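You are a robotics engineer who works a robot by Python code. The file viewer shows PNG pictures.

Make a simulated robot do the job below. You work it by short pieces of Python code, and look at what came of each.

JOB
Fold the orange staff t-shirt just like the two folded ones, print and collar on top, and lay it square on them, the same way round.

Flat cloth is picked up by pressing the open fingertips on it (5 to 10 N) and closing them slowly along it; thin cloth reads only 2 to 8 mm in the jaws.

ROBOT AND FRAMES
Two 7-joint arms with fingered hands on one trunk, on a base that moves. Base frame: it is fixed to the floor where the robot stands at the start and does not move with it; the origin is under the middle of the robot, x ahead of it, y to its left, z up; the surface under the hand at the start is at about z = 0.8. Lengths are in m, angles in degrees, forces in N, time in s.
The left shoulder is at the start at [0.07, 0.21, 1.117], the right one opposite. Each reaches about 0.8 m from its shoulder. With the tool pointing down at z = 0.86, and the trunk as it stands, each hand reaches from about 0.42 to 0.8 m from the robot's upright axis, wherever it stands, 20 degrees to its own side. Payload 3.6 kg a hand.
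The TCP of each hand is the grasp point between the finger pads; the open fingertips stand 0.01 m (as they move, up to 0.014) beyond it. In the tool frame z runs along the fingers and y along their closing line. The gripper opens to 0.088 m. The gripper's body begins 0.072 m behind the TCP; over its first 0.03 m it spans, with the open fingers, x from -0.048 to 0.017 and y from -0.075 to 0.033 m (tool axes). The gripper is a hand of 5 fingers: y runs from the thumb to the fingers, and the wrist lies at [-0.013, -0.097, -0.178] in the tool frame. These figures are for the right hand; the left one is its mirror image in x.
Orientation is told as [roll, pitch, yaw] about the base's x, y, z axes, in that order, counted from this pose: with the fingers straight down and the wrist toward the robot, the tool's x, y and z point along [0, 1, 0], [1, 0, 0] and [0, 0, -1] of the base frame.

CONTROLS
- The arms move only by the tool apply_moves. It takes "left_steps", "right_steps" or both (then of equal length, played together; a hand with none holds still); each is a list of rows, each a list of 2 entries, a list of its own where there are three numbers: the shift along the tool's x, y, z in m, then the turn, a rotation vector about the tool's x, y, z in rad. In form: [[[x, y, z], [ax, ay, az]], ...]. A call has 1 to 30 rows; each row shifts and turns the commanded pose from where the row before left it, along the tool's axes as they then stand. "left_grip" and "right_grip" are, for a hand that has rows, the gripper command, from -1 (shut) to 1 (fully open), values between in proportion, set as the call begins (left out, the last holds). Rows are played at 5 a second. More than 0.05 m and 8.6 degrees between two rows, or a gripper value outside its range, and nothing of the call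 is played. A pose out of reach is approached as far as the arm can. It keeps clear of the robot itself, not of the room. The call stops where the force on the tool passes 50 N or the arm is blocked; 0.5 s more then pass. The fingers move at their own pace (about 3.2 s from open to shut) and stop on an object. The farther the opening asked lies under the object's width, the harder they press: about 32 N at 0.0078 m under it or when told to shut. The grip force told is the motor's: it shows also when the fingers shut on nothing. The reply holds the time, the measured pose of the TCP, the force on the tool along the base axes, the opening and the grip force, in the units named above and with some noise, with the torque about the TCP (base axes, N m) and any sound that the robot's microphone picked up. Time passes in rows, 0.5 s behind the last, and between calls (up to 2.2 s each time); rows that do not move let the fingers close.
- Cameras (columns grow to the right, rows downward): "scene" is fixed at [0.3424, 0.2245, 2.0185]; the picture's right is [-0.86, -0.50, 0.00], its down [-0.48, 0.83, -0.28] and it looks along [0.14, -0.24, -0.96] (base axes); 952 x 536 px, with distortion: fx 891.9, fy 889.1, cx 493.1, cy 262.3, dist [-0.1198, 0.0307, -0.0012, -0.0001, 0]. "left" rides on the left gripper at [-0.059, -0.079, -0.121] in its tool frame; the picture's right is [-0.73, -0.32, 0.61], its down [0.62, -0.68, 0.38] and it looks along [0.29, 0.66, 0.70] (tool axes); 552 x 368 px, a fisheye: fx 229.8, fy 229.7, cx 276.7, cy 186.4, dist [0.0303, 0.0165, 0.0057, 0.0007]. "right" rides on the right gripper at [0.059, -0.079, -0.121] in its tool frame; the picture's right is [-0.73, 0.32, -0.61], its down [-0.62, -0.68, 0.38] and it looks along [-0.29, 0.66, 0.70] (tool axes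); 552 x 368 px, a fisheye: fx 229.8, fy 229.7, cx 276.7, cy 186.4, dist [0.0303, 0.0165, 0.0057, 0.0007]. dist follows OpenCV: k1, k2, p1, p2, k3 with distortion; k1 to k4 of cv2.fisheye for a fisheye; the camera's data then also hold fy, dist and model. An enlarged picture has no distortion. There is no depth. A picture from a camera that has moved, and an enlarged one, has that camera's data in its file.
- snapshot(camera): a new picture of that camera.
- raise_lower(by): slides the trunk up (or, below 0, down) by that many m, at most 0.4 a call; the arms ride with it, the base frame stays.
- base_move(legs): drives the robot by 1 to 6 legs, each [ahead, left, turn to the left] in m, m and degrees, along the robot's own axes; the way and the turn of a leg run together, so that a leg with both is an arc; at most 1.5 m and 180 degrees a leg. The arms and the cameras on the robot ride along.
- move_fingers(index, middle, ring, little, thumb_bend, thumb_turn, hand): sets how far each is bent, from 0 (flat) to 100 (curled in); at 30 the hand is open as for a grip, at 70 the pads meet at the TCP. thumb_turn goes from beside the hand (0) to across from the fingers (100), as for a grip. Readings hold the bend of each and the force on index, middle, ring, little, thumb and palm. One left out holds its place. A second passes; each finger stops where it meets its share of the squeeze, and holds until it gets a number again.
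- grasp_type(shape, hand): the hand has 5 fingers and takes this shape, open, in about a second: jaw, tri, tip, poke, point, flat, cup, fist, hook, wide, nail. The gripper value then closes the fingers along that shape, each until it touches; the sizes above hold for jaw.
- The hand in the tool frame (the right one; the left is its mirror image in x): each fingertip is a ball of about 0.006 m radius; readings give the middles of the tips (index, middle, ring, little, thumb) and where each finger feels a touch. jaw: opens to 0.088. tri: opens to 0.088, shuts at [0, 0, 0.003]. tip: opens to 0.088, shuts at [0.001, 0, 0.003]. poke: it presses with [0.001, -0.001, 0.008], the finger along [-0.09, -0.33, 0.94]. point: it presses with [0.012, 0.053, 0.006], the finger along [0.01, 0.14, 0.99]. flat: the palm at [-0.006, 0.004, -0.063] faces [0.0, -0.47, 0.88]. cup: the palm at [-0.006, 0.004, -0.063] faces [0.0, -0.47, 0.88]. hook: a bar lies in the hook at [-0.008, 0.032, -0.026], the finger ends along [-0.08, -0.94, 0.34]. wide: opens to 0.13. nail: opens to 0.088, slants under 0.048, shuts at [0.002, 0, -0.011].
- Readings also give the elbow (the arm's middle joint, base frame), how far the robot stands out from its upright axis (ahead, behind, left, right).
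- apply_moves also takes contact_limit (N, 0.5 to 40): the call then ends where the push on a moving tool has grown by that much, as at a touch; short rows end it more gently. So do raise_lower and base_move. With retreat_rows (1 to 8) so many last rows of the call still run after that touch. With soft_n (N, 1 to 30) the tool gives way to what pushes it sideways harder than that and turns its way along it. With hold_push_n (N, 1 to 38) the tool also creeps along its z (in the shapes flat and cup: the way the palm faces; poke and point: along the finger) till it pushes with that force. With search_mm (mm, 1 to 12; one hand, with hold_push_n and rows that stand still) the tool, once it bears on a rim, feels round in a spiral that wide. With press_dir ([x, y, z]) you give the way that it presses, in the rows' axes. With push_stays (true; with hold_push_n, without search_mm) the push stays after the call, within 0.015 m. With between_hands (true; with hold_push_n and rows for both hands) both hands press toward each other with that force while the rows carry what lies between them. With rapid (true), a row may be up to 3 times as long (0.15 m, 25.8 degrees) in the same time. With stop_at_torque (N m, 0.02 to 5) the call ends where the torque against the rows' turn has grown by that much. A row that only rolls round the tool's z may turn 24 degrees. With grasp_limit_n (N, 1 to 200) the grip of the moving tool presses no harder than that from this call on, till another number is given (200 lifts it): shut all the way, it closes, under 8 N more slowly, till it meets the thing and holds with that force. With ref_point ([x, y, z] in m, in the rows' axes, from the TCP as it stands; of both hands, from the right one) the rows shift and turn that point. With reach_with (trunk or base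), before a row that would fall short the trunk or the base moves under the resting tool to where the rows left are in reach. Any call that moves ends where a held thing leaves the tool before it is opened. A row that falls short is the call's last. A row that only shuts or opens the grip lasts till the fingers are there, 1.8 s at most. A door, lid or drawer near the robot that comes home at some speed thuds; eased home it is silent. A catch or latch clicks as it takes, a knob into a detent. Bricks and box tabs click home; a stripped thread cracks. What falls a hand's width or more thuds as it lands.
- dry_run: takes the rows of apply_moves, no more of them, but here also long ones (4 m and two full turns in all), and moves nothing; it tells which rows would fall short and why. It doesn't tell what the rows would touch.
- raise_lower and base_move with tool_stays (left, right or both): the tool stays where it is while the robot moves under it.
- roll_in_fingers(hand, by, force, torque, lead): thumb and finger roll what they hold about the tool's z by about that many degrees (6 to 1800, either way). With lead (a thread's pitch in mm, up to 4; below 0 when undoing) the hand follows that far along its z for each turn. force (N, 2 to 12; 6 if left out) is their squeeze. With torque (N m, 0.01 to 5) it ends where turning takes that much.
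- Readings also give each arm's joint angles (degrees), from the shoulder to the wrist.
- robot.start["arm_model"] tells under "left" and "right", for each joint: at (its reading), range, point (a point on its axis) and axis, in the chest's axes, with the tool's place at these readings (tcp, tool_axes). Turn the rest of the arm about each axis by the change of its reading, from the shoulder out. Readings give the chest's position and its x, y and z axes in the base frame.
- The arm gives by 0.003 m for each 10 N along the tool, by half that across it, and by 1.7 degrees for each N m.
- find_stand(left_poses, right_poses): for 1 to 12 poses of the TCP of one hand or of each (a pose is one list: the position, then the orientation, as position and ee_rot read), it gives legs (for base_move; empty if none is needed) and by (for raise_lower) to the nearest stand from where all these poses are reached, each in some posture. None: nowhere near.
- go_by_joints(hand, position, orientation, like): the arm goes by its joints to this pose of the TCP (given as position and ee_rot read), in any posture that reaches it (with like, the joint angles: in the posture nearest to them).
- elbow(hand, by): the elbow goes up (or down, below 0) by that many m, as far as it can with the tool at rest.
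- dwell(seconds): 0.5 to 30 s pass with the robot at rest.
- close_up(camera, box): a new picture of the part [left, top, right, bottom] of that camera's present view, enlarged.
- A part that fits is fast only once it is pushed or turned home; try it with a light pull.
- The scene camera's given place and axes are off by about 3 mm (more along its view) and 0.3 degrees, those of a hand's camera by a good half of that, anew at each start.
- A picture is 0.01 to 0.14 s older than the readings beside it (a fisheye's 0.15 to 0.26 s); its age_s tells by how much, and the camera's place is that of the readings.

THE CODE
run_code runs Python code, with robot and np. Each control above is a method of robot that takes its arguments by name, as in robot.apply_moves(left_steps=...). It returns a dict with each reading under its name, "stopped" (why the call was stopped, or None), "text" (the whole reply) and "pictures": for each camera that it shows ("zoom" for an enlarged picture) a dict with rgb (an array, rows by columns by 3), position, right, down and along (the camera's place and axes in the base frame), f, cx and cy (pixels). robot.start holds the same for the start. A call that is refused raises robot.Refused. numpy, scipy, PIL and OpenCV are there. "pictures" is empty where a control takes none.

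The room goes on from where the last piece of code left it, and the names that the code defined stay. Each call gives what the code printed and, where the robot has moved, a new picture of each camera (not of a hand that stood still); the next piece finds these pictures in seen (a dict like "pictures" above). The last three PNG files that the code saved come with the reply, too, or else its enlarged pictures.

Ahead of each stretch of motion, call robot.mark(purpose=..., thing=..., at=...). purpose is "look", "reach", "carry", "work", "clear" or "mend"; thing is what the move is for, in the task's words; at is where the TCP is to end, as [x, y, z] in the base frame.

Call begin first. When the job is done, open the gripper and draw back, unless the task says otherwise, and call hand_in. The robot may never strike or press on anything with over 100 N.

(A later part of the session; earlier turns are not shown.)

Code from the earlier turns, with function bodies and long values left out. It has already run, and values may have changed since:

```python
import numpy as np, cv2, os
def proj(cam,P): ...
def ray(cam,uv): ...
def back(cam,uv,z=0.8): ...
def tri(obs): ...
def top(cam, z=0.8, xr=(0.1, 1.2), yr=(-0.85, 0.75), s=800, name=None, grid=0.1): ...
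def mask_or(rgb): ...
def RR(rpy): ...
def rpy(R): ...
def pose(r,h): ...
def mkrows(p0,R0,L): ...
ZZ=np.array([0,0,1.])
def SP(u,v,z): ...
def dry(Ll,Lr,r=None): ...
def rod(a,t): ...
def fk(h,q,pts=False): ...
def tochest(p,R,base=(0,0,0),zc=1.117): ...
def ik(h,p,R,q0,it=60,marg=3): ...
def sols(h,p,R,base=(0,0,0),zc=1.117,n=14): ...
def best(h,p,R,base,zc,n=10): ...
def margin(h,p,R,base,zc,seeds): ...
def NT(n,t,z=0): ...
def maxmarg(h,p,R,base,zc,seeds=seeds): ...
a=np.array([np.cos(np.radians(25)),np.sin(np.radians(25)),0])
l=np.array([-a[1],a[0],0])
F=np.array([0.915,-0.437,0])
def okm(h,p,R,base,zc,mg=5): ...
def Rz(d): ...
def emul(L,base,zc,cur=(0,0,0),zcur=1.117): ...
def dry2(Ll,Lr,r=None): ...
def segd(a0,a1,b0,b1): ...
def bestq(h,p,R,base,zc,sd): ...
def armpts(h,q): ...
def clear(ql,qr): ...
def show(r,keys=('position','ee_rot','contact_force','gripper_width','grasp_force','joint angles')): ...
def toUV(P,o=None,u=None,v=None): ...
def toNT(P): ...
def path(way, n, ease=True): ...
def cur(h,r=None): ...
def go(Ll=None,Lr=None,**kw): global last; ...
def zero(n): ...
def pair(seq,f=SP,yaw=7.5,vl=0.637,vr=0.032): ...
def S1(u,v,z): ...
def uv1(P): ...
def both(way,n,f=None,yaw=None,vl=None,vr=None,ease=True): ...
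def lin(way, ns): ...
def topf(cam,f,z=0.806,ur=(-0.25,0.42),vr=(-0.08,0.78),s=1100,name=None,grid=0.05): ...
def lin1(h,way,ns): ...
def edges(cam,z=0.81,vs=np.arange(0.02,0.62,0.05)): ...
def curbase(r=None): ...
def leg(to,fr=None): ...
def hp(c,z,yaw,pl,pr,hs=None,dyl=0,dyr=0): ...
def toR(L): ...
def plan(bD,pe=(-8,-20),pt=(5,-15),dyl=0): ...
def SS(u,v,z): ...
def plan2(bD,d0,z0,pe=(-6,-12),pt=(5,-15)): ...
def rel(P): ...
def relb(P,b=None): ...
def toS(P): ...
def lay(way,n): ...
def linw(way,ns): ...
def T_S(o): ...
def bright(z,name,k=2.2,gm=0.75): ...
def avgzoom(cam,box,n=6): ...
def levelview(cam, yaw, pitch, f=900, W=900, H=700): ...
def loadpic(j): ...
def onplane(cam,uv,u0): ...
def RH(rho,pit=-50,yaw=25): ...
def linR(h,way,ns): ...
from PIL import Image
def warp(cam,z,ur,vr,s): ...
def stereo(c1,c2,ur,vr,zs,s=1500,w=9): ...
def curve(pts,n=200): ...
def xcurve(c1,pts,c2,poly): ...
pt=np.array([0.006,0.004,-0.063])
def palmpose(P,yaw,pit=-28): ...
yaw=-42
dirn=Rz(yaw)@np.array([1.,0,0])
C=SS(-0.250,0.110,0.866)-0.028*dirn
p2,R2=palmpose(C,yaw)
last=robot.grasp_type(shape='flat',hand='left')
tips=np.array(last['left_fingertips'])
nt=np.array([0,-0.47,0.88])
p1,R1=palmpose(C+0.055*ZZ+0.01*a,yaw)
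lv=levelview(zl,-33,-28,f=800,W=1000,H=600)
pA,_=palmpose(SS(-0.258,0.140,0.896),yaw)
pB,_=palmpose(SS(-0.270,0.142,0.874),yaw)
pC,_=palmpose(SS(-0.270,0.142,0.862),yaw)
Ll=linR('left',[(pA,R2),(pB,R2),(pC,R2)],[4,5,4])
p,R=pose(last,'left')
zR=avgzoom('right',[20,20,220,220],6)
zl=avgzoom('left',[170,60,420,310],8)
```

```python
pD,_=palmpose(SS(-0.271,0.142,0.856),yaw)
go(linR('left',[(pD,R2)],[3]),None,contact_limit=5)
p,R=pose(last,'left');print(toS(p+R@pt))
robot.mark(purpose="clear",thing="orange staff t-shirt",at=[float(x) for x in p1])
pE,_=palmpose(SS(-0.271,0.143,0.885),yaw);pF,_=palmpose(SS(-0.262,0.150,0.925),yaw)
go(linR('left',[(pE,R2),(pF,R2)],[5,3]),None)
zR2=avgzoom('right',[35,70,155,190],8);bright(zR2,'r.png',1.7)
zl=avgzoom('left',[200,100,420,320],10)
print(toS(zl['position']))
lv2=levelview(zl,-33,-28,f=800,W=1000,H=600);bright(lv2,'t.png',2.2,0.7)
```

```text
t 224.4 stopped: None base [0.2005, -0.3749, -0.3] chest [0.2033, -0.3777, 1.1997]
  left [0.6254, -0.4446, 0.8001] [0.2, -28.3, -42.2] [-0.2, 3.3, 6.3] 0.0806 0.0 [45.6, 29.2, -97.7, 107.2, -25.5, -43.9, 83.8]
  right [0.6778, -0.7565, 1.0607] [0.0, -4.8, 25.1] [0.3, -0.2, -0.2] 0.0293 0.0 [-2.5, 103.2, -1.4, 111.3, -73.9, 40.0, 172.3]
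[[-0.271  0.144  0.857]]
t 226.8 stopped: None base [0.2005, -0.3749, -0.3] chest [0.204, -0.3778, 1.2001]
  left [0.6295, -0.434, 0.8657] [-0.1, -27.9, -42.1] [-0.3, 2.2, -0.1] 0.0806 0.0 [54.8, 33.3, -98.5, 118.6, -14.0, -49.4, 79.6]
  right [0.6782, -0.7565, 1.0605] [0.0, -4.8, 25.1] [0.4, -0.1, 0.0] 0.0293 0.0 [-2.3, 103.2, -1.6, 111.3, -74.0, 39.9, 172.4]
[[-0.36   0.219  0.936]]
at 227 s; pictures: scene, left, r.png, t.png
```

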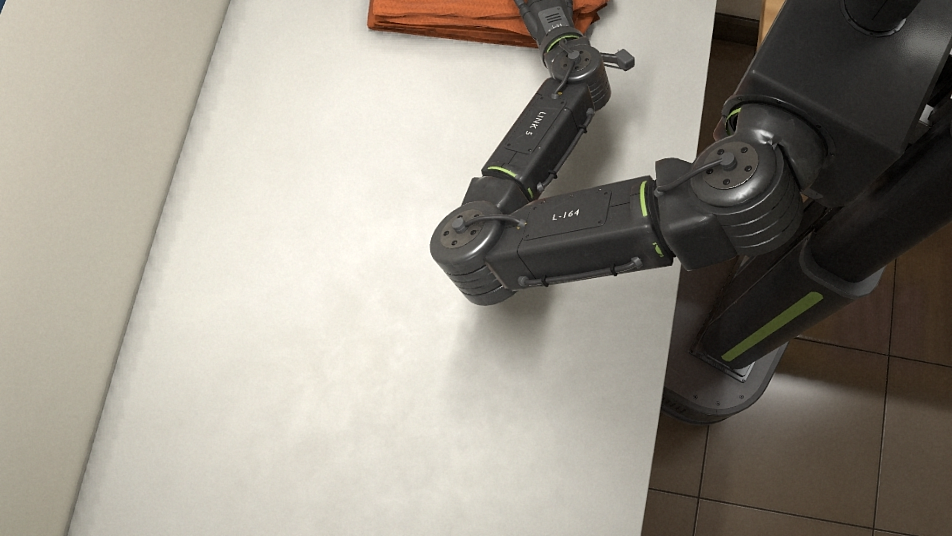

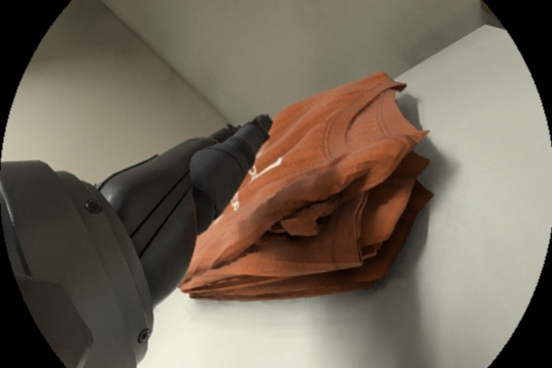

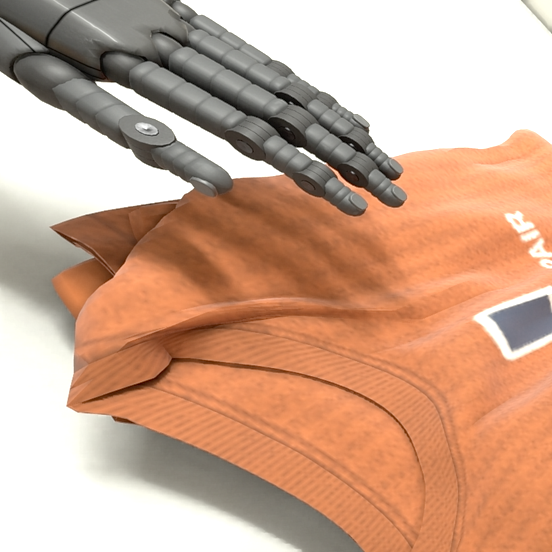

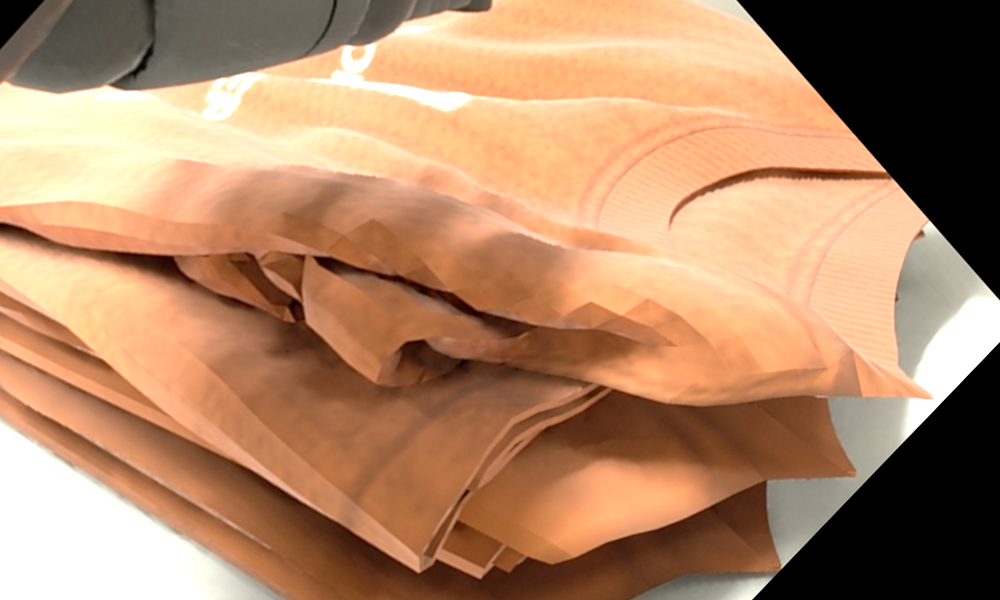

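```python
lvS=lv2
robot.mark(purpose="clear",thing="orange staff t-shirt",at=[float(x) for x in SS(-0.22,0.40,1.0)])
Ll=linR('left',[(SS(-0.255,0.20,0.92),RR([0,-22,-40])),(SS(-0.22,0.40,1.0),RR([0,-5,-35]))],[4,7])
Lr=linR('right',[(SS(-0.36,-0.195,1.08),RH(0,-5,25))],[11])
t=dry2(Ll,Lr);print(t)
if t.startswith('every'):
    go(Ll,Lr,right_grip=1)
    last=robot.grasp_type(shape='jaw',hand='left');show(last)
    zR=avgzoom('right',[35,50,245,255],10)
    c=dict(zR);c['rgb']=(np.clip(zR['rgb']/255*1.6,0,1)**0.75*255).astype(np.uint8)
    topf(c,SS,0.86,(-0.42,0.05),(-0.2,0.2),1800,'t.png')
    sL=robot.snapshot(camera='left')['pictures']['left']
    print(proj(sL,np.array([SS(0,0.14,0.85),SS(-0.36,0.14,0.85),SS(0,-0.14,0.85),SS(-0.36,-0.14,0.85)])))
    zs=avgzoom('scene',[350,0,630,130],4);bright(zs,'s.png',1.4)
```

```text
left hand would fall short: row 6, 7, 8, 9, 10, 11 (row 6: joint 4 at its end (1 is at the shoulder); short by 0.006 m and 0.0 degrees; the last pose is in reach with the trunk moved by 0.15 m; with reach_with the robot looks for a place from which the rows are in reach)
at 227 s; pictures: scene
```

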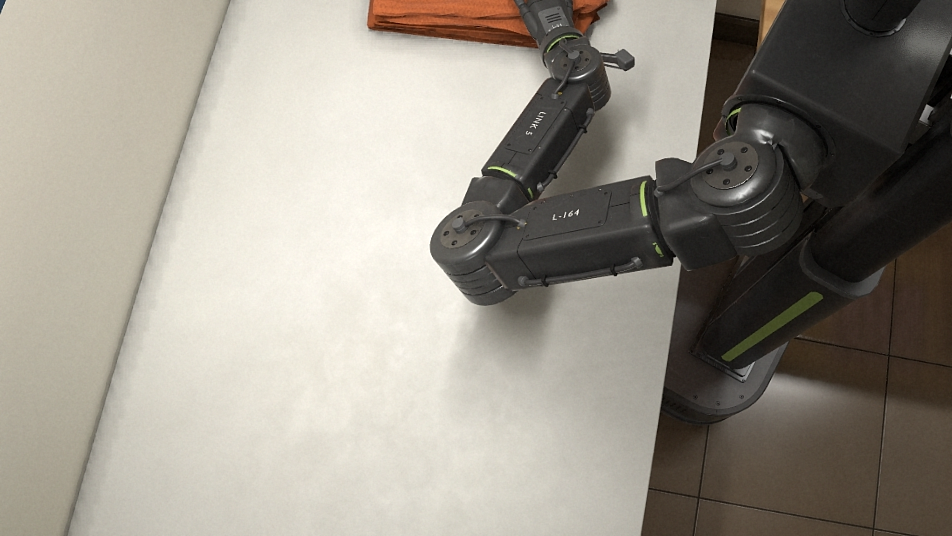

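```python
for tgt in [SS(-0.13,0.42,1.0),SS(-0.10,0.42,0.99),SS(-0.08,0.40,0.99)]:
    Ll=linR('left',[(SS(-0.225,0.20,0.92),RR([0,-20,-40])),(tgt,RR([0,0,-35]))],[4,7])
    Lr=linR('right',[(SS(-0.36,-0.195,1.08),RH(0,-5,25))],[11])
    t=dry2(Ll,Lr);print(t)
    if t.startswith('every'): break
if t.startswith('every'):
    robot.mark(purpose="clear",thing="orange staff t-shirt",at=[float(x) for x in tgt])
    go(Ll,Lr,right_grip=1)
    last=robot.grasp_type(shape='jaw',hand='left');show(last)
    zR=avgzoom('right',[35,50,245,255],10)
    c=dict(zR);c['rgb']=(np.clip(zR['rgb']/255*1.6,0,1)**0.75*255).astype(np.uint8)
    topf(c,SS,0.86,(-0.42,0.05),(-0.2,0.2),1800,'t.png')
    sL=robot.snapshot(camera='left')['pictures']['left']
    print(proj(sL,np.array([SS(0,0.14,0.85),SS(-0.36,0.14,0.85),SS(0,-0.14,0.85),SS(-0.36,-0.14,0.85)])))
    zs=avgzoom('scene',[350,0,630,130],4);bright(zs,'s.png',1.4)
```

```text
every row is in reach
t 230.3 stopped: None base [0.2005, -0.3749, -0.3] chest [0.2034, -0.3767, 1.1988]
  left [0.6189, -0.1104, 0.9999] [0.0, 0.3, -34.9] [-1.4, -0.4, 0.2] 0.0806 0.0 [96.3, 87.5, -100.7, 131.5, 79.7, -50.4, 12.6]
  right [0.6709, -0.7653, 1.0796] [0.1, -5.3, 24.6] [0.3, -0.1, -0.4] 0.0819 0.1 [7.7, 103.4, -8.5, 111.0, -71.3, 42.8, 170.4]
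t 231.3 stopped: None base [0.2005, -0.3749, -0.3] chest [0.2034, -0.3767, 1.1988]
  left [0.6189, -0.1104, 0.9999] [0.0, 0.3, -34.9] [-1.4, -0.5, 0.2] 0.084 0.2 [96.3, 87.5, -100.7, 131.5, 79.7, -50.4, 12.6]
  right [0.6709, -0.7653, 1.0796] [0.1, -5.3, 24.6] [0.4, -0.2, -0.3] 0.0819 0.1 [7.7, 103.4, -8.5, 111.0, -71.3, 42.8, 170.4]
[[284.93735053 115.85027479]
 [471.74056697  48.23775928]
 [290.86391636  44.92330769]
 [415.77423728 -13.65170129]]
at 234 s; pictures: scene, right, left, t.png, s.png
```

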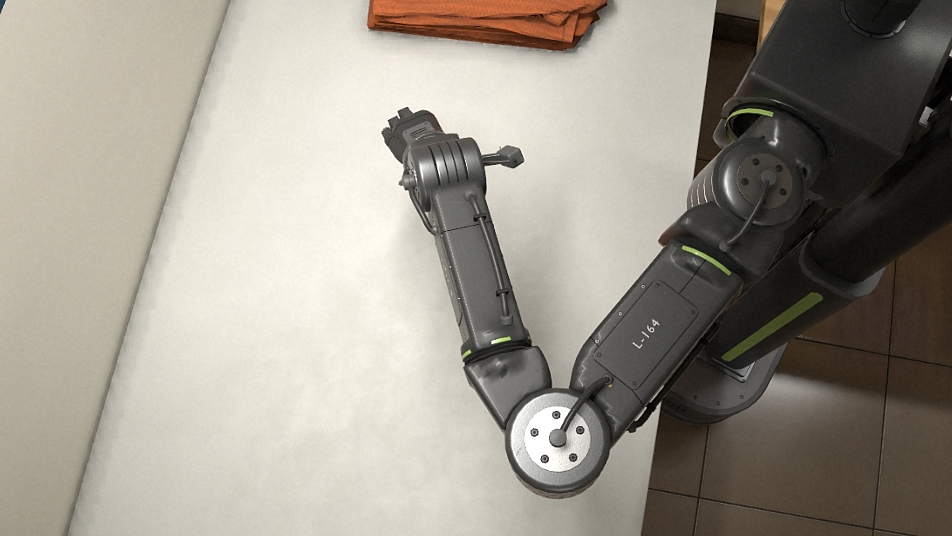

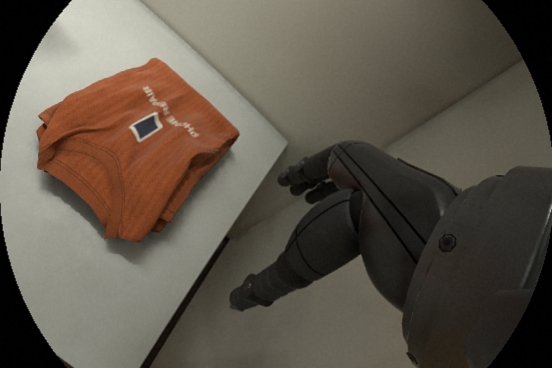

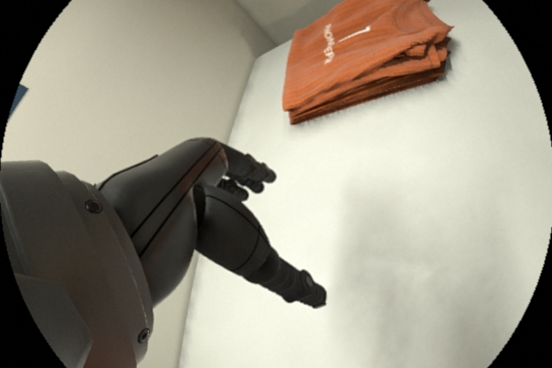

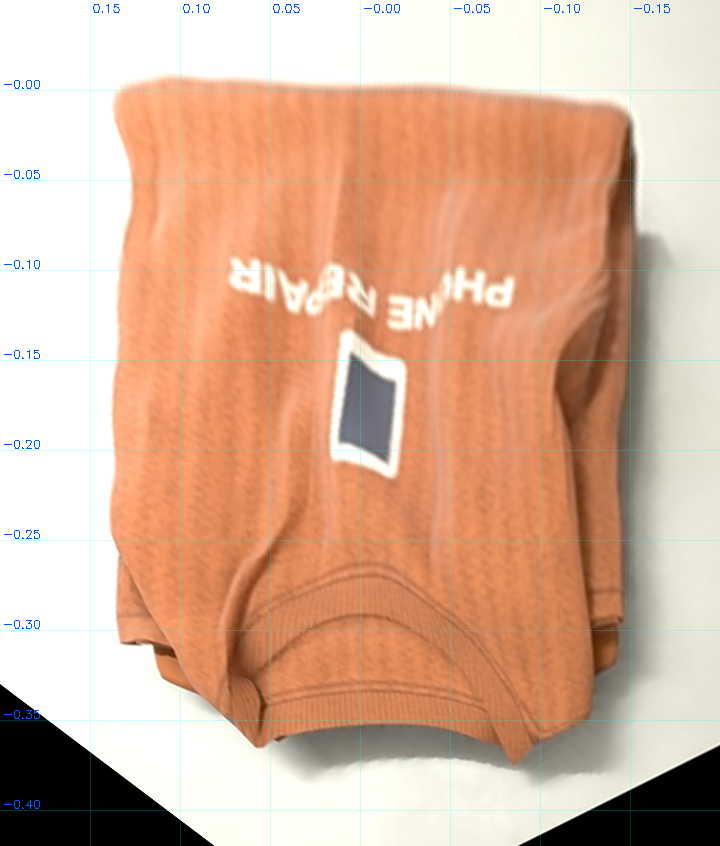

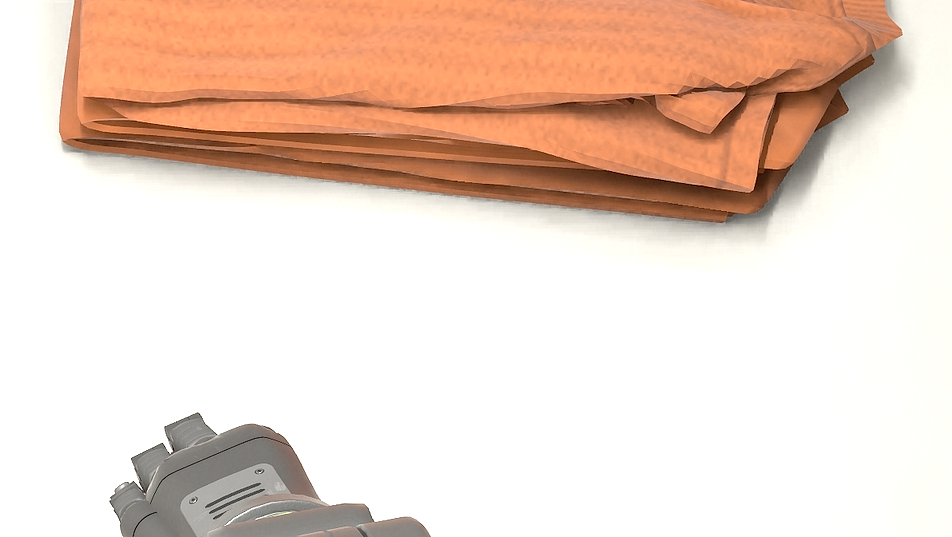

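```python
zL=avgzoom('left',[275,0,460,130],10);bright(zL,'l.png',1.5)
print(toS(zL['position']))
lv=levelview(zL,-62,-33,f=1300,W=1200,H=600);bright(lv,'r.png',1.5)
s0=robot.start['pictures']['scene']['rgb'];s1=robot.snapshot(camera='scene')['pictures']['scene']['rgb']
im=np.vstack([s0[0:70,350:630],s1[0:70,350:630]])
Image.fromarray(im).resize((1120,560),Image.LANCZOS).save('s.png')
```

```text
[[-0.22   0.462  1.122]]
at 238 s; pictures: l.png, r.png, s.png
```

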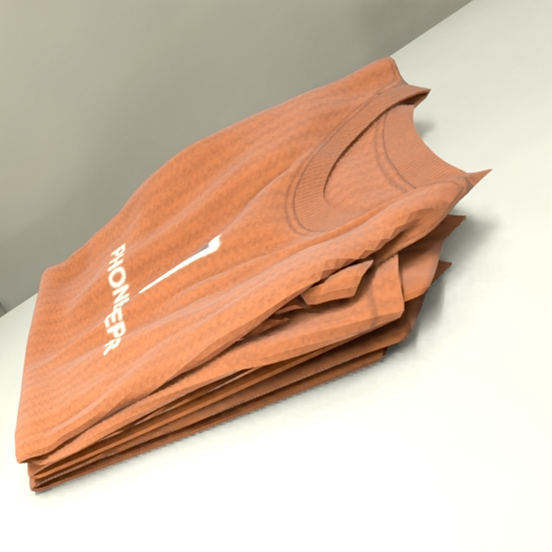

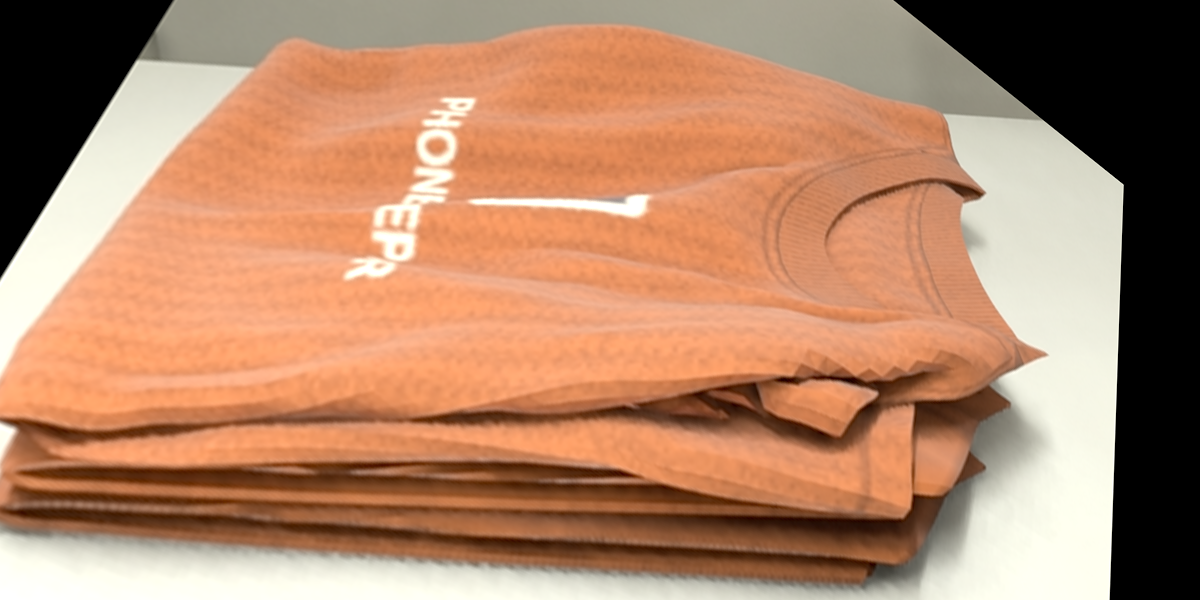

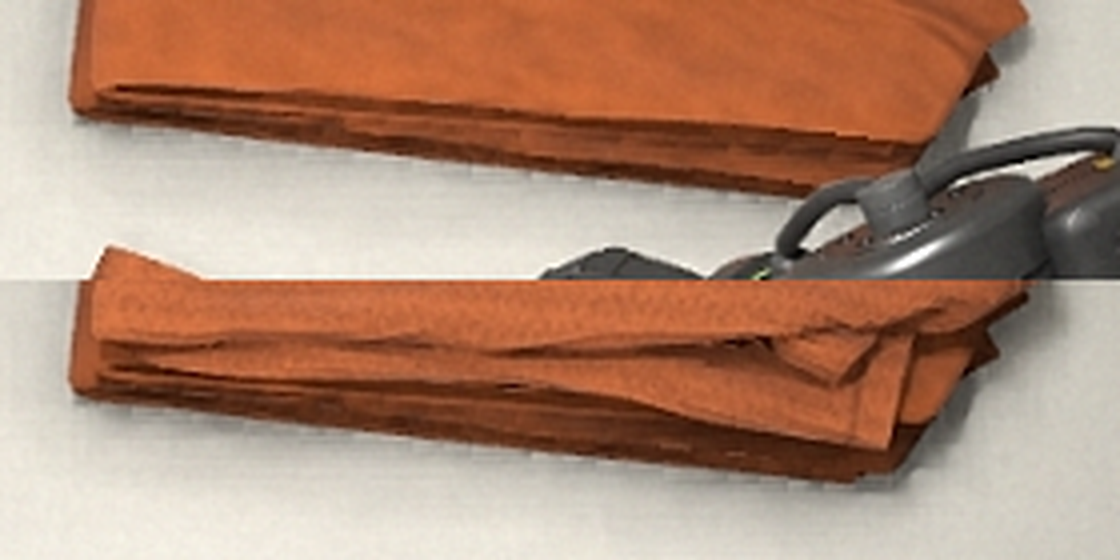

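```python
def onlat(cam,uv,v0):
    D=ray(cam,uv);c=cam['position'];s=((F+v0*l-c)@l)/(D@l);return c+D*s[:,None]
for uv in [(295,39),(370,49),(470,42),(540,28),(600,24),(680,37),(780,67),(860,95),(940,113)]:
    print(uv,[toS(onlat(lv,uv,v))[0] for v in (-0.10,-0.115,-0.13)])
print('left crest')
for uv in [(900,320),(800,322),(700,325),(600,338),(500,345),(850,345),(760,360)]:
    print(uv,[toS(onlat(lv,uv,v))[0] for v in (0.08,0.095,0.11)])
zq=avgzoom('right',[140,110,250,240],10);bright(zq,'r.png',2.0)
```

```text
(295, 39) [array([-0.05 , -0.098,  0.896]), array([-0.046, -0.113,  0.89 ]), array([-0.041, -0.128,  0.884])]
(370, 49) [array([-0.085, -0.098,  0.892]), array([-0.081, -0.113,  0.886]), array([-0.077, -0.128,  0.88 ])]
(470, 42) [array([-0.131, -0.098,  0.896]), array([-0.129, -0.113,  0.89 ]), array([-0.126, -0.128,  0.884])]
(540, 28) [array([-0.164, -0.098,  0.904]), array([-0.162, -0.113,  0.898]), array([-0.161, -0.128,  0.892])]
(600, 24) [array([-0.191, -0.098,  0.906]), array([-0.19 , -0.113,  0.9  ]), array([-0.189, -0.128,  0.895])]
(680, 37) [array([-0.227, -0.098,  0.901]), array([-0.227, -0.113,  0.895]), array([-0.228, -0.128,  0.889])]
(780, 67) [array([-0.273, -0.098,  0.887]), array([-0.275, -0.113,  0.881]), array([-0.276, -0.128,  0.875])]
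(860, 95) [array([-0.311, -0.098,  0.874]), array([-0.313, -0.113,  0.868]), array([-0.316, -0.128,  0.861])]
(940, 113) [array([-0.349, -0.098,  0.866]), array([-0.352, -0.113,  0.859]), array([-0.355, -0.128,  0.853])]
left crest
(900, 320) [array([-0.305,  0.082,  0.87 ]), array([-0.301,  0.097,  0.88 ]), array([-0.298,  0.112,  0.89 ])]
(800, 322) [array([-0.27 ,  0.082,  0.868]), array([-0.268,  0.097,  0.878]), array([-0.266,  0.112,  0.888])]
(700, 325) [array([-0.235,  0.082,  0.865]), array([-0.235,  0.097,  0.875]), array([-0.234,  0.112,  0.886])]
(600, 338) [array([-0.2  ,  0.082,  0.859]), array([-0.201,  0.097,  0.869]), array([-0.202,  0.112,  0.879])]
(500, 345) [array([-0.164,  0.082,  0.854]), array([-0.167,  0.097,  0.865]), array([-0.169,  0.112,  0.875])]
(850, 345) [array([-0.289,  0.082,  0.859]), array([-0.286,  0.097,  0.869]), array([-0.283,  0.112,  0.879])]
(760, 360) [array([-0.257,  0.082,  0.851]), array([-0.256,  0.097,  0.862]), array([-0.254,  0.112,  0.872])]
at 241 s; pictures: r.png
```

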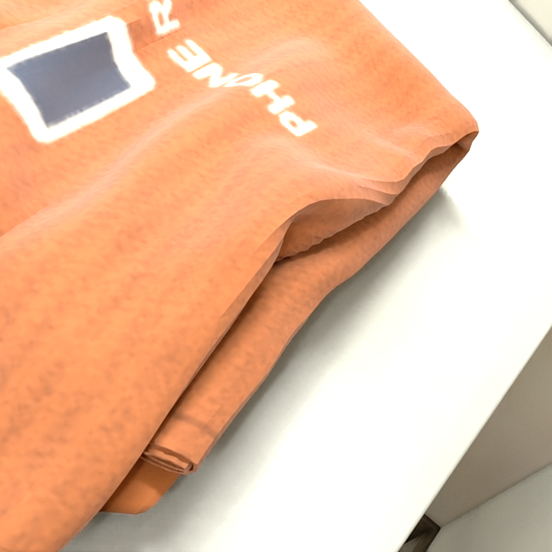

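```python
ptR=np.array([-0.006,0.004,-0.063])
def palmR(P,yaw,pit=-28):
    R=RR([0,pit,yaw]);return P-R@ptR,R
for yw in (45,55,65,75):
    dn=Rz(yw)@np.array([1.,0,0])
    C=SS(-0.195,-0.102,0.862)-0.03*dn
    q1,Q=palmR(C+0.07*ZZ,yw);q2,_=palmR(C,yw)
    Lr=linR('right',[(q1,Q),(q2,Q)],[9,4])
    d=robot.dry_run(right_steps=mkrows(*pose(last,'right'),Lr))
    print(yw,toS(C),'cam',toS(q2+Q@np.array([0.059,-0.079,-0.121])),'wrist',toS(q2+Q@np.array([-0.013,-0.097,-0.178])),d['text'].split('\n')[0][:250])
```

```text
45 [[-0.223 -0.11   0.862]] cam [[-0.34  -0.084  0.874]] wrist [[-0.355 -0.166  0.916]] right hand would fall short: row 9, 10, 11, 12, 13 (row 9: joint 1, 2 at its end (1 is at the shoulder); short by 0.029 m and 3.0 degrees; another posture of the arm reaches the last pose; with reach_with the robot looks for a place from which the ro
55 [[-0.221 -0.115  0.862]] cam [[-0.341 -0.109  0.874]] wrist [[-0.341 -0.193  0.916]] right hand would fall short: row 8, 9, 10, 11, 12, 13 (row 8: joint 1, 2 at its end (1 is at the shoulder); short by 0.008 m and 1.0 degrees; another posture of the arm reaches the last pose; with reach_with the robot looks for a place from which the
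65 [[-0.218 -0.119  0.862]] cam [[-0.337 -0.134  0.874]] wrist [[-0.323 -0.217  0.916]] right hand would fall short: row 8, 9, 10, 11, 12, 13 (row 8: joint 1, 2 at its end (1 is at the shoulder); short by 0.019 m and 3.0 degrees; another posture of the arm reaches the last pose; with reach_with the robot looks for a place from which the
75 [[-0.214 -0.123  0.862]] cam [[-0.329 -0.158  0.874]] wrist [[-0.301 -0.237  0.916]] right hand would fall short: row 8, 9, 10, 11, 12, 13 (row 8: joint 1, 2 at its end (1 is at the shoulder); short by 0.031 m and 6.0 degrees; another posture of the arm reaches the last pose; with reach_with the robot looks for a place from which the
at 243 s; pictures: scene
```

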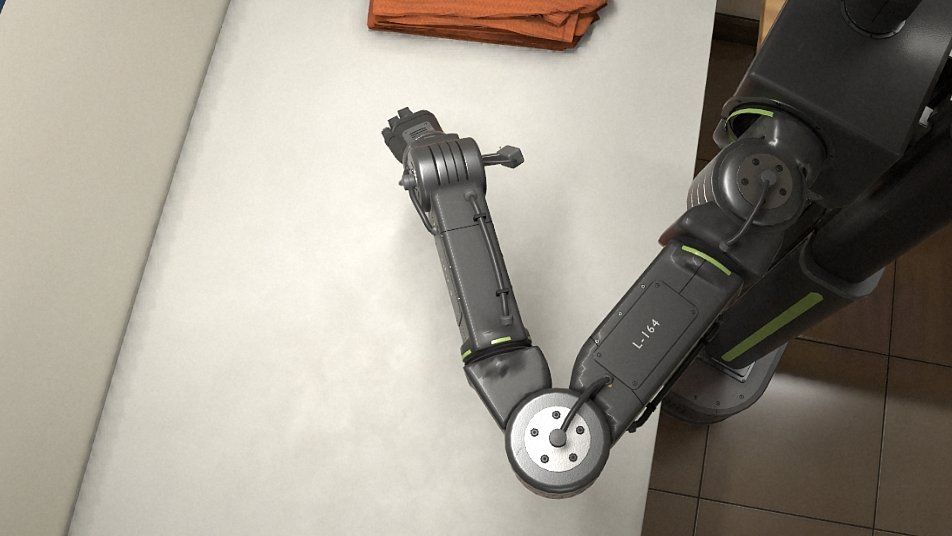

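```python
print({k:robot.start['arm_model']['right'][k] for k in robot.start['arm_model']['right'] if k not in('tcp','tool_axes')} if isinstance(robot.start['arm_model']['right'],dict) else robot.start['arm_model']['right'])
for pit in (-28,-22):
  for yw in (25,35,45,55,65):
    dn=Rz(yw)@np.array([1.,0,0])
    C=SS(-0.195,-0.102,0.866)-0.035*dn
    q1,Q=palmR(C+0.06*ZZ,yw,pit);q2,_=palmR(C,yw,pit)
    for nm,way,ns in [('direct',[(q1,Q),(q2,Q)],[9,4]),('via',[(SS(-0.32,-0.17,0.93),RR([0,-28,25+0.3*(yw-25)])),(q1,Q),(q2,Q)],[7,5,4])]:
        d=robot.dry_run(right_steps=mkrows(*pose(last,'right'),linR('right',way,ns)))
        print(pit,yw,nm,d['text'].split('\n')[0][:130])
```

```text
{'at': [126.17, 42.4, -111.97, 105.19, 83.01, -68.5, 64.29], 'range': [[-66.0, 170.0], [-23.0, 147.0], [-147.0, 147.0], [2.0, 144.0], [-164.0, 164.0], [-81.0, 81.0], [-172.0, 172.0]], 'point': [[0.0673, -0.1426, 0.0003], [0.0673, -0.2106, 0.0003], [0.1221, -0.2726, 0.0405], [0.271, -0.3975, 0.1364], [0.344, -0.3332, 0.1447], [0.4517, -0.1673, 0.1352], [0.485, -0.1674, 0.0914]], 'axis': [[0.0, -1.0, -0.0003], [0.5921, 0.0002, -0.8058], [0.5951, -0.6744, 0.4371], [-0.3458, 0.2761, 0.8968], [0.5442, 0.8376, -0.048], [0.7166, -0.4342, 0.5458], [0.6054, -0.0014, -0.7959]], 'slides': [False, False, False, False, False, False, False], 'A': [array([ 0.00000000e+00, -9.99999955e-01, -2.99999987e-04]), array([ 5.92130765e-01,  2.00010392e-04, -8.05841869e-01]), array([ 0.5950953 , -0.67439468,  0.43709655]), array([-0.34578978,  0.27609184,  0.89677351]), array([ 0.54419146,  0.83758685, -0.04799925]), array([ 0.71662048, -0.43421241,  0.5458156 ]), array([ 0.60540971, -0.00140002, -0.79591276])], 'P': [array([ 0.0673, -0.1426,  0.0003]), array([ 0.0673, -0.2106,  0.0003]), array([ 0.1221, -0.2726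,  0.0405]), array([ 0.271 , -0.3975,  0.1364]), array([ 0.344 , -0.3332,  0.1447]), array([ 0.4517, -0.1673,  0.1352]), array([ 0.485 , -0.1674,  0.0914])]}
-28 25 direct right hand would fall short: row 9, 10, 11, 12, 13 (row 9: joint 1, 2, 7 at its end (1 is at the shoulder); short by 0.025 m and 2
-28 25 via every row is in reach
-28 35 direct right hand would fall short: row 8, 9, 10, 11, 12, 13 (row 8: joint 1, 7 at its end (1 is at the shoulder); short by 0.019 m and 2
-28 35 via every row is in reach
-28 45 direct right hand would fall short: row 9, 10, 11, 12, 13 (row 9: joint 1, 2 at its end (1 is at the shoulder); short by 0.033 m and 4.0 
-28 45 via every row is in reach
-28 55 direct right hand would fall short: row 8, 9, 10, 11, 12, 13 (row 8: joint 1, 2 at its end (1 is at the shoulder); short by 0.011 m and 1
-28 55 via every row is in reach
-28 65 direct right hand would fall short: row 8, 9, 10, 11, 12, 13 (row 8: joint 1, 2 at its end (1 is at the shoulder); short by 0.022 m and 4
-28 65 via every row is in reach
-22 25 direct right hand would fall short: row 9, 10, 11, 12, 13 (row 9: joint 1, 2 at its end (1 is at the shoulder); short by 0.015 m and 1.0 
-22 25 via every row is in reach
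-22 35 direct right hand would fall short: row 8, 9, 10, 11, 12, 13 (row 8: joint 1, 7 at its end (1 is at the shoulder); short by 0.007 m and 1
-22 35 via every row is in reach
-22 45 direct right hand would fall short: row 9, 10, 11, 12, 13 (row 9: joint 1, 2 at its end (1 is at the shoulder); short by 0.024 m and 2.0 
-22 45 via every row is in reach
-22 55 direct right hand would fall short: row 8, 9, 10, 11, 12, 13 (row 8: joint 1, 2 at its end (1 is at the shoulder); short by 0.003 m and 0
-22 55 via every row is in reach
-22 65 direct right hand would fall short: row 8, 9, 10, 11, 12, 13 (row 8: joint 1, 2 at its end (1 is at the shoulder); short by 0.015 m and 2
-22 65 via every row is in reach
at 248 s; pictures: scene
```

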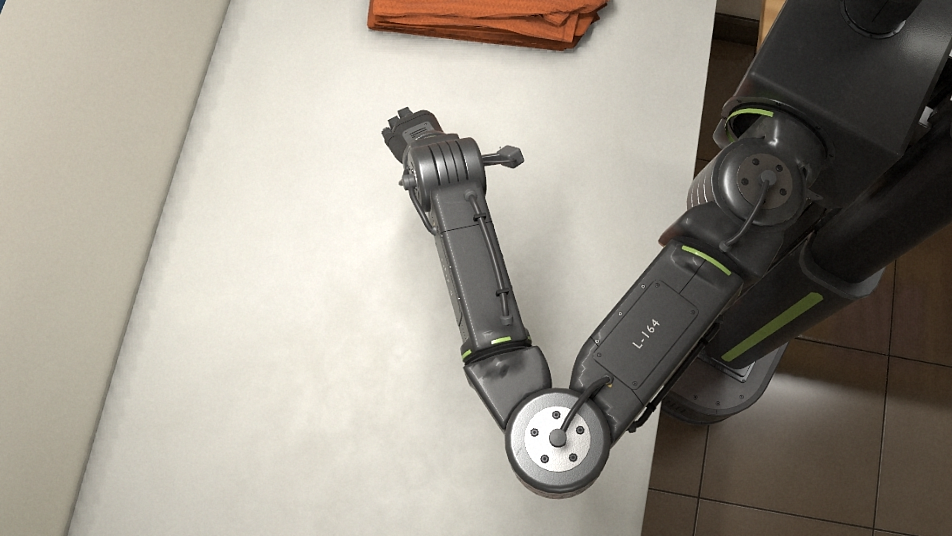

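```python
yw=68;pit=-25;dn=Rz(yw)@np.array([1.,0,0])
C=SS(-0.195,-0.100,0.866)-0.035*dn
q1,Q=palmR(C+0.062*ZZ+0.006*l,yw,pit);q2,_=palmR(C-0.006*l,yw,pit)
way=[(SS(-0.32,-0.17,0.93),RR([0,-27,38])),(q1,Q)]
d=robot.dry_run(right_steps=mkrows(*pose(last,'right'),linR('right',way+[(q2,Q)],[7,6,4])));print(d['text'].split('\n')[0])
if d['text'].startswith('every'):
    robot.mark(purpose="mend",thing="orange staff t-shirt (pat the right edge flat)",at=[float(x) for x in q2])
    last=robot.grasp_type(shape='flat',hand='right')
    go(None,linR('right',way,[7,6]))
    print(last['right_elbow']);p,R=pose(last,'right');print(toS(p+R@ptR),toS(p+np.array(last['right_fingertips'])@R.T),toS(p+R@np.array([0.059,-0.079,-0.121])))
    zr=avgzoom('right',[130,90,370,330],8);bright(zr,'r.png',2.2,0.7)
    zL=avgzoom('left',[275,0,460,130],6);lv3=levelview(zL,-62,-28,f=1300,W=1200,H=600);bright(lv3,'l.png',1.5)
```

```text
every row is in reach
t 254.3 stopped: None base [0.2005, -0.3749, -0.3] chest [0.2043, -0.3761, 1.1988]
  left [0.619, -0.1099, 0.9997] [0.0, 0.3, -34.9] [-1.6, -0.3, 0.7] 0.0827 0.0 [96.3, 87.6, -100.7, 131.7, 79.7, -50.4, 12.6]
  right [0.7669, -0.6135, 0.8685] [0.3, -24.9, 67.9] [1.2, -0.9, 0.3] 0.0806 0.1 [40.2, 46.7, -44.5, 69.2, -60.0, 58.2, 99.9]
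[0.429, -0.798, 1.04]
[[-0.221 -0.116  0.927]] [[-0.169 -0.044  0.922]
 [-0.149 -0.052  0.921]
 [-0.141 -0.071  0.922]
 [-0.144 -0.099  0.923]
 [-0.213 -0.053  0.925]] [[-0.338 -0.136  0.945]]
at 254 s; pictures: scene, right, r.png, l.png
```

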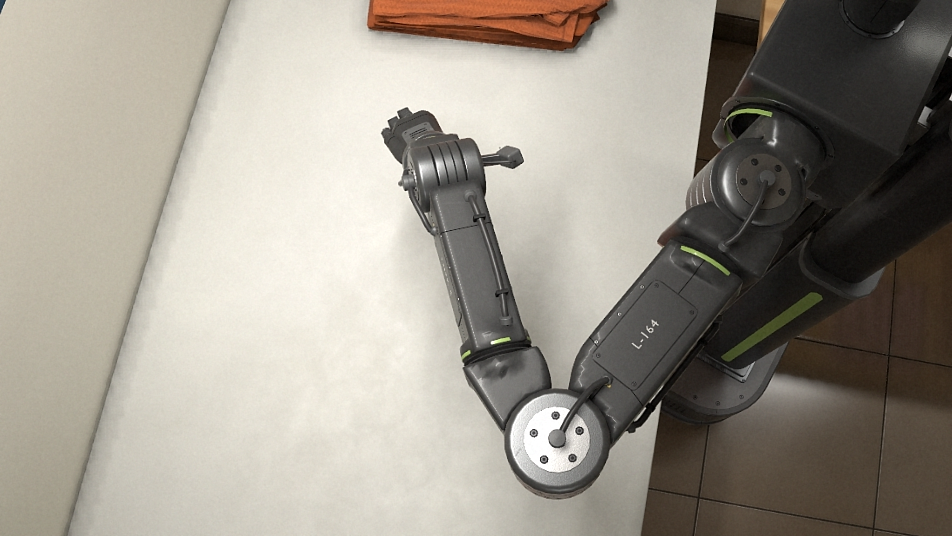

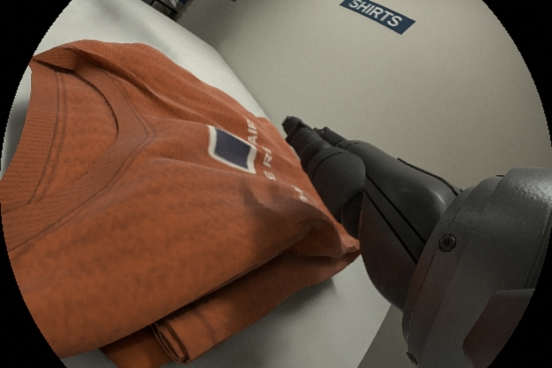

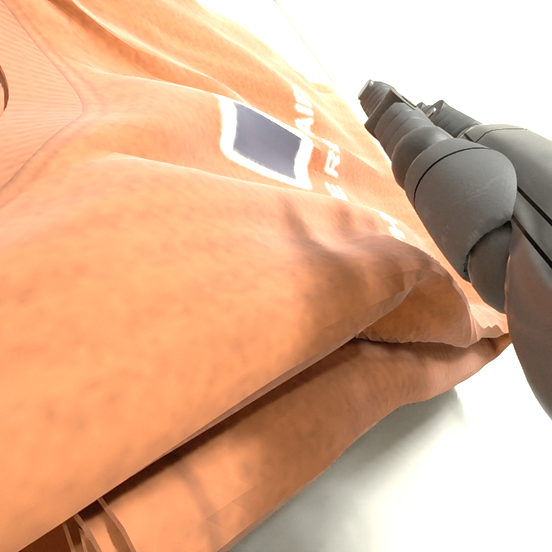

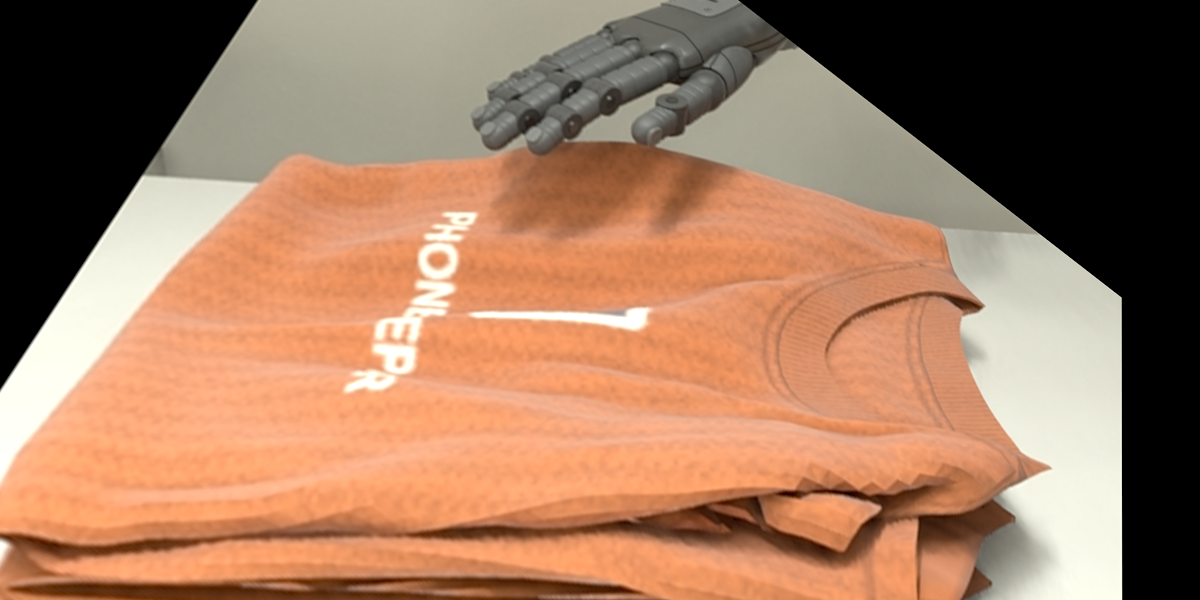

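```python
qa,_=palmR(SS(-0.219,-0.120,0.905),yw,pit);qb,_=palmR(SS(-0.218,-0.134,0.880),yw,pit);qc,_=palmR(SS(-0.218,-0.135,0.860),yw,pit)
go(None,linR('right',[(qa,Q),(qb,Q),(qc,Q)],[4,6,6]),contact_limit=5)
print(last['right_elbow'],last['right_finger forces']);p,R=pose(last,'right');print(toS(p+R@ptR),toS(p+np.array(last['right_fingertips'])@R.T),toS(p+R@np.array([0.059,-0.079,-0.121])))
zL=avgzoom('left',[275,0,460,130],4);lv3=levelview(zL,-62,-28,f=1300,W=1200,H=600);bright(lv3,'l.png',1.5)
```

```text
t 258.7 stopped: stopped in row 16 (right hand): the force on the tool changed by as much as was asked; the commanded pose now lies on the row's line, as far along as the tool got base [0.2005, -0.3749, -0.3] chest [0.2039, -0.3758, 1.1988]
  left [0.6189, -0.1096, 0.9996] [0.0, 0.3, -34.9] [-1.2, -0.3, 0.2] 0.0827 0.1 [96.3, 87.6, -100.7, 131.6, 79.7, -50.4, 12.6]
  right [0.7781, -0.6285, 0.8037] [0.0, -25.1, 68.1] [1.0, 0.0, 3.1] 0.0 0.0 [41.2, 37.8, -44.0, 48.7, -58.2, 63.5, 84.9]
[0.452, -0.761, 1.021] [0.0, 0.1, 0.1, 0.0, 0.0, 0.1]
[[-0.218 -0.134  0.862]] [[-0.164 -0.062  0.858]
 [-0.146 -0.07   0.857]
 [-0.139 -0.089  0.858]
 [-0.141 -0.117  0.863]
 [-0.21  -0.071  0.86 ]] [[-0.335 -0.155  0.88 ]]
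at 259 s; pictures: scene, right, l.png
```

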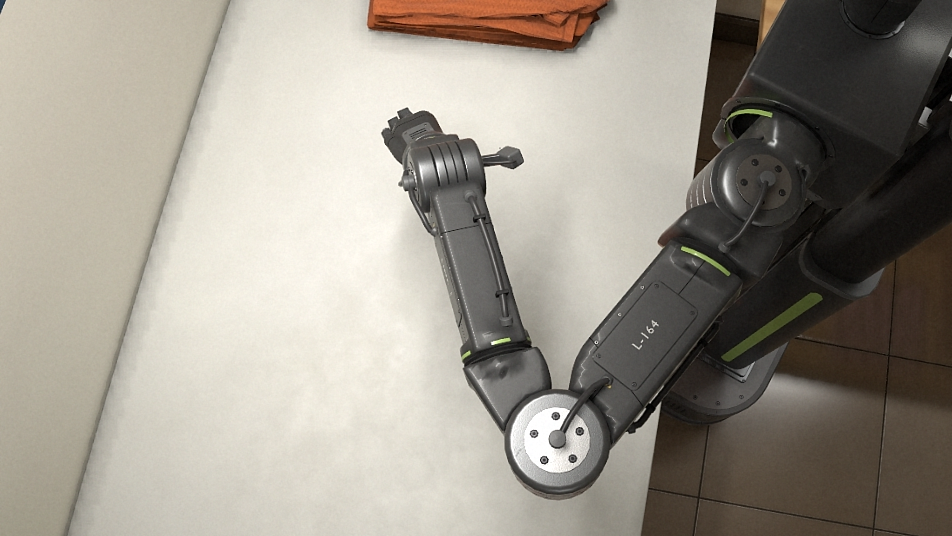

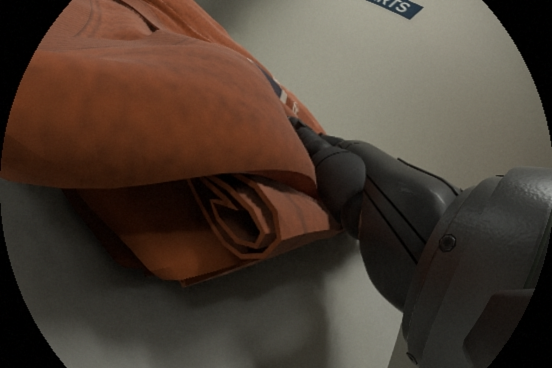

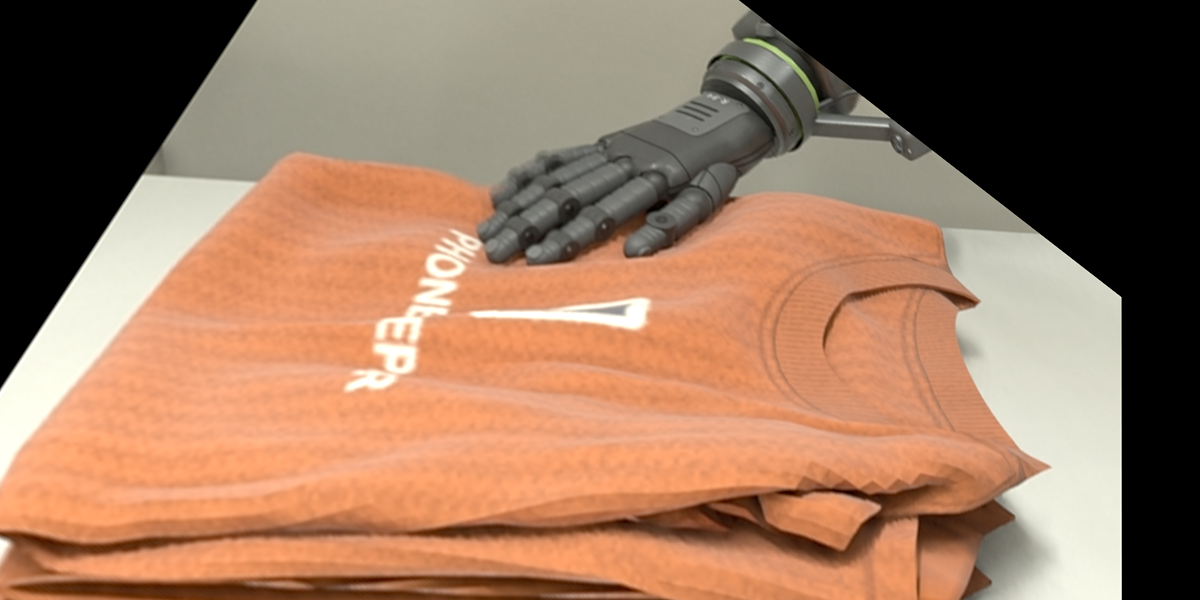

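```python
qd,_=palmR(SS(-0.218,-0.135,0.89),yw,pit);qe,_=palmR(SS(-0.225,-0.145,0.94),yw,pit)
way=[(qd,Q),(qe,Q),(SS(-0.31,-0.18,0.95),RR([0,-22,42])),(SS(-0.35,-0.195,1.04),RR([0,-10,28]))];ns=[5,3,5,4]
d=robot.dry_run(right_steps=mkrows(*pose(last,'right'),linR('right',way,ns)));print(d['text'].split('\n')[0])
if d['text'].startswith('every'):
    robot.mark(purpose="clear",thing="orange staff t-shirt",at=[float(x) for x in way[-1][0]])
    go(None,linR('right',way,ns))
    zL=avgzoom('left',[275,0,460,130],8);lv3=levelview(zL,-62,-33,f=1300,W=1200,H=600);bright(lv3,'l.png',1.5)
    pr=proj(robot.snapshot(camera='right')['pictures']['right'],np.array([SS(0.03,0.16,0.85),SS(-0.39,0.16,0.85),SS(0.03,-0.17,0.85),SS(-0.39,-0.17,0.85)]));print(pr)
    lo=np.clip(pr.min(0),0,None).astype(int);hi=np.minimum(pr.max(0),[552,368]).astype(int)
    zR=avgzoom('right',[int(lo[0]),int(lo[1]),int(hi[0]),int(hi[1])],8)
    c=dict(zR);c['rgb']=(np.clip(zR['rgb']/255*1.6,0,1)**0.75*255).astype(np.uint8)
    topf(c,SS,0.86,(-0.42,0.05),(-0.2,0.2),1800,'t.png')
```

```text
every row is in reach
t 264.1 stopped: None base [0.2005, -0.3749, -0.3] chest [0.2035, -0.3767, 1.1988]
  left [0.619, -0.1104, 0.9999] [0.0, 0.3, -34.9] [-1.1, 0.0, 1.4] 0.0827 0.1 [96.3, 87.5, -100.7, 131.5, 79.7, -50.4, 12.6]
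  right [0.6795, -0.7613, 1.0399] [-0.2, -9.7, 27.8] [1.4, 0.8, -0.3] 0.0806 0.0 [34.9, 93.0, -36.6, 110.8, -78.4, 41.6, 166.1]
[[160.20354668  53.62995601]
 [-30.28398041 118.87231079]
 [254.98131389 140.23903993]
 [142.73126992 296.00730096]]
at 264 s; pictures: scene, right, l.png, t.png
```

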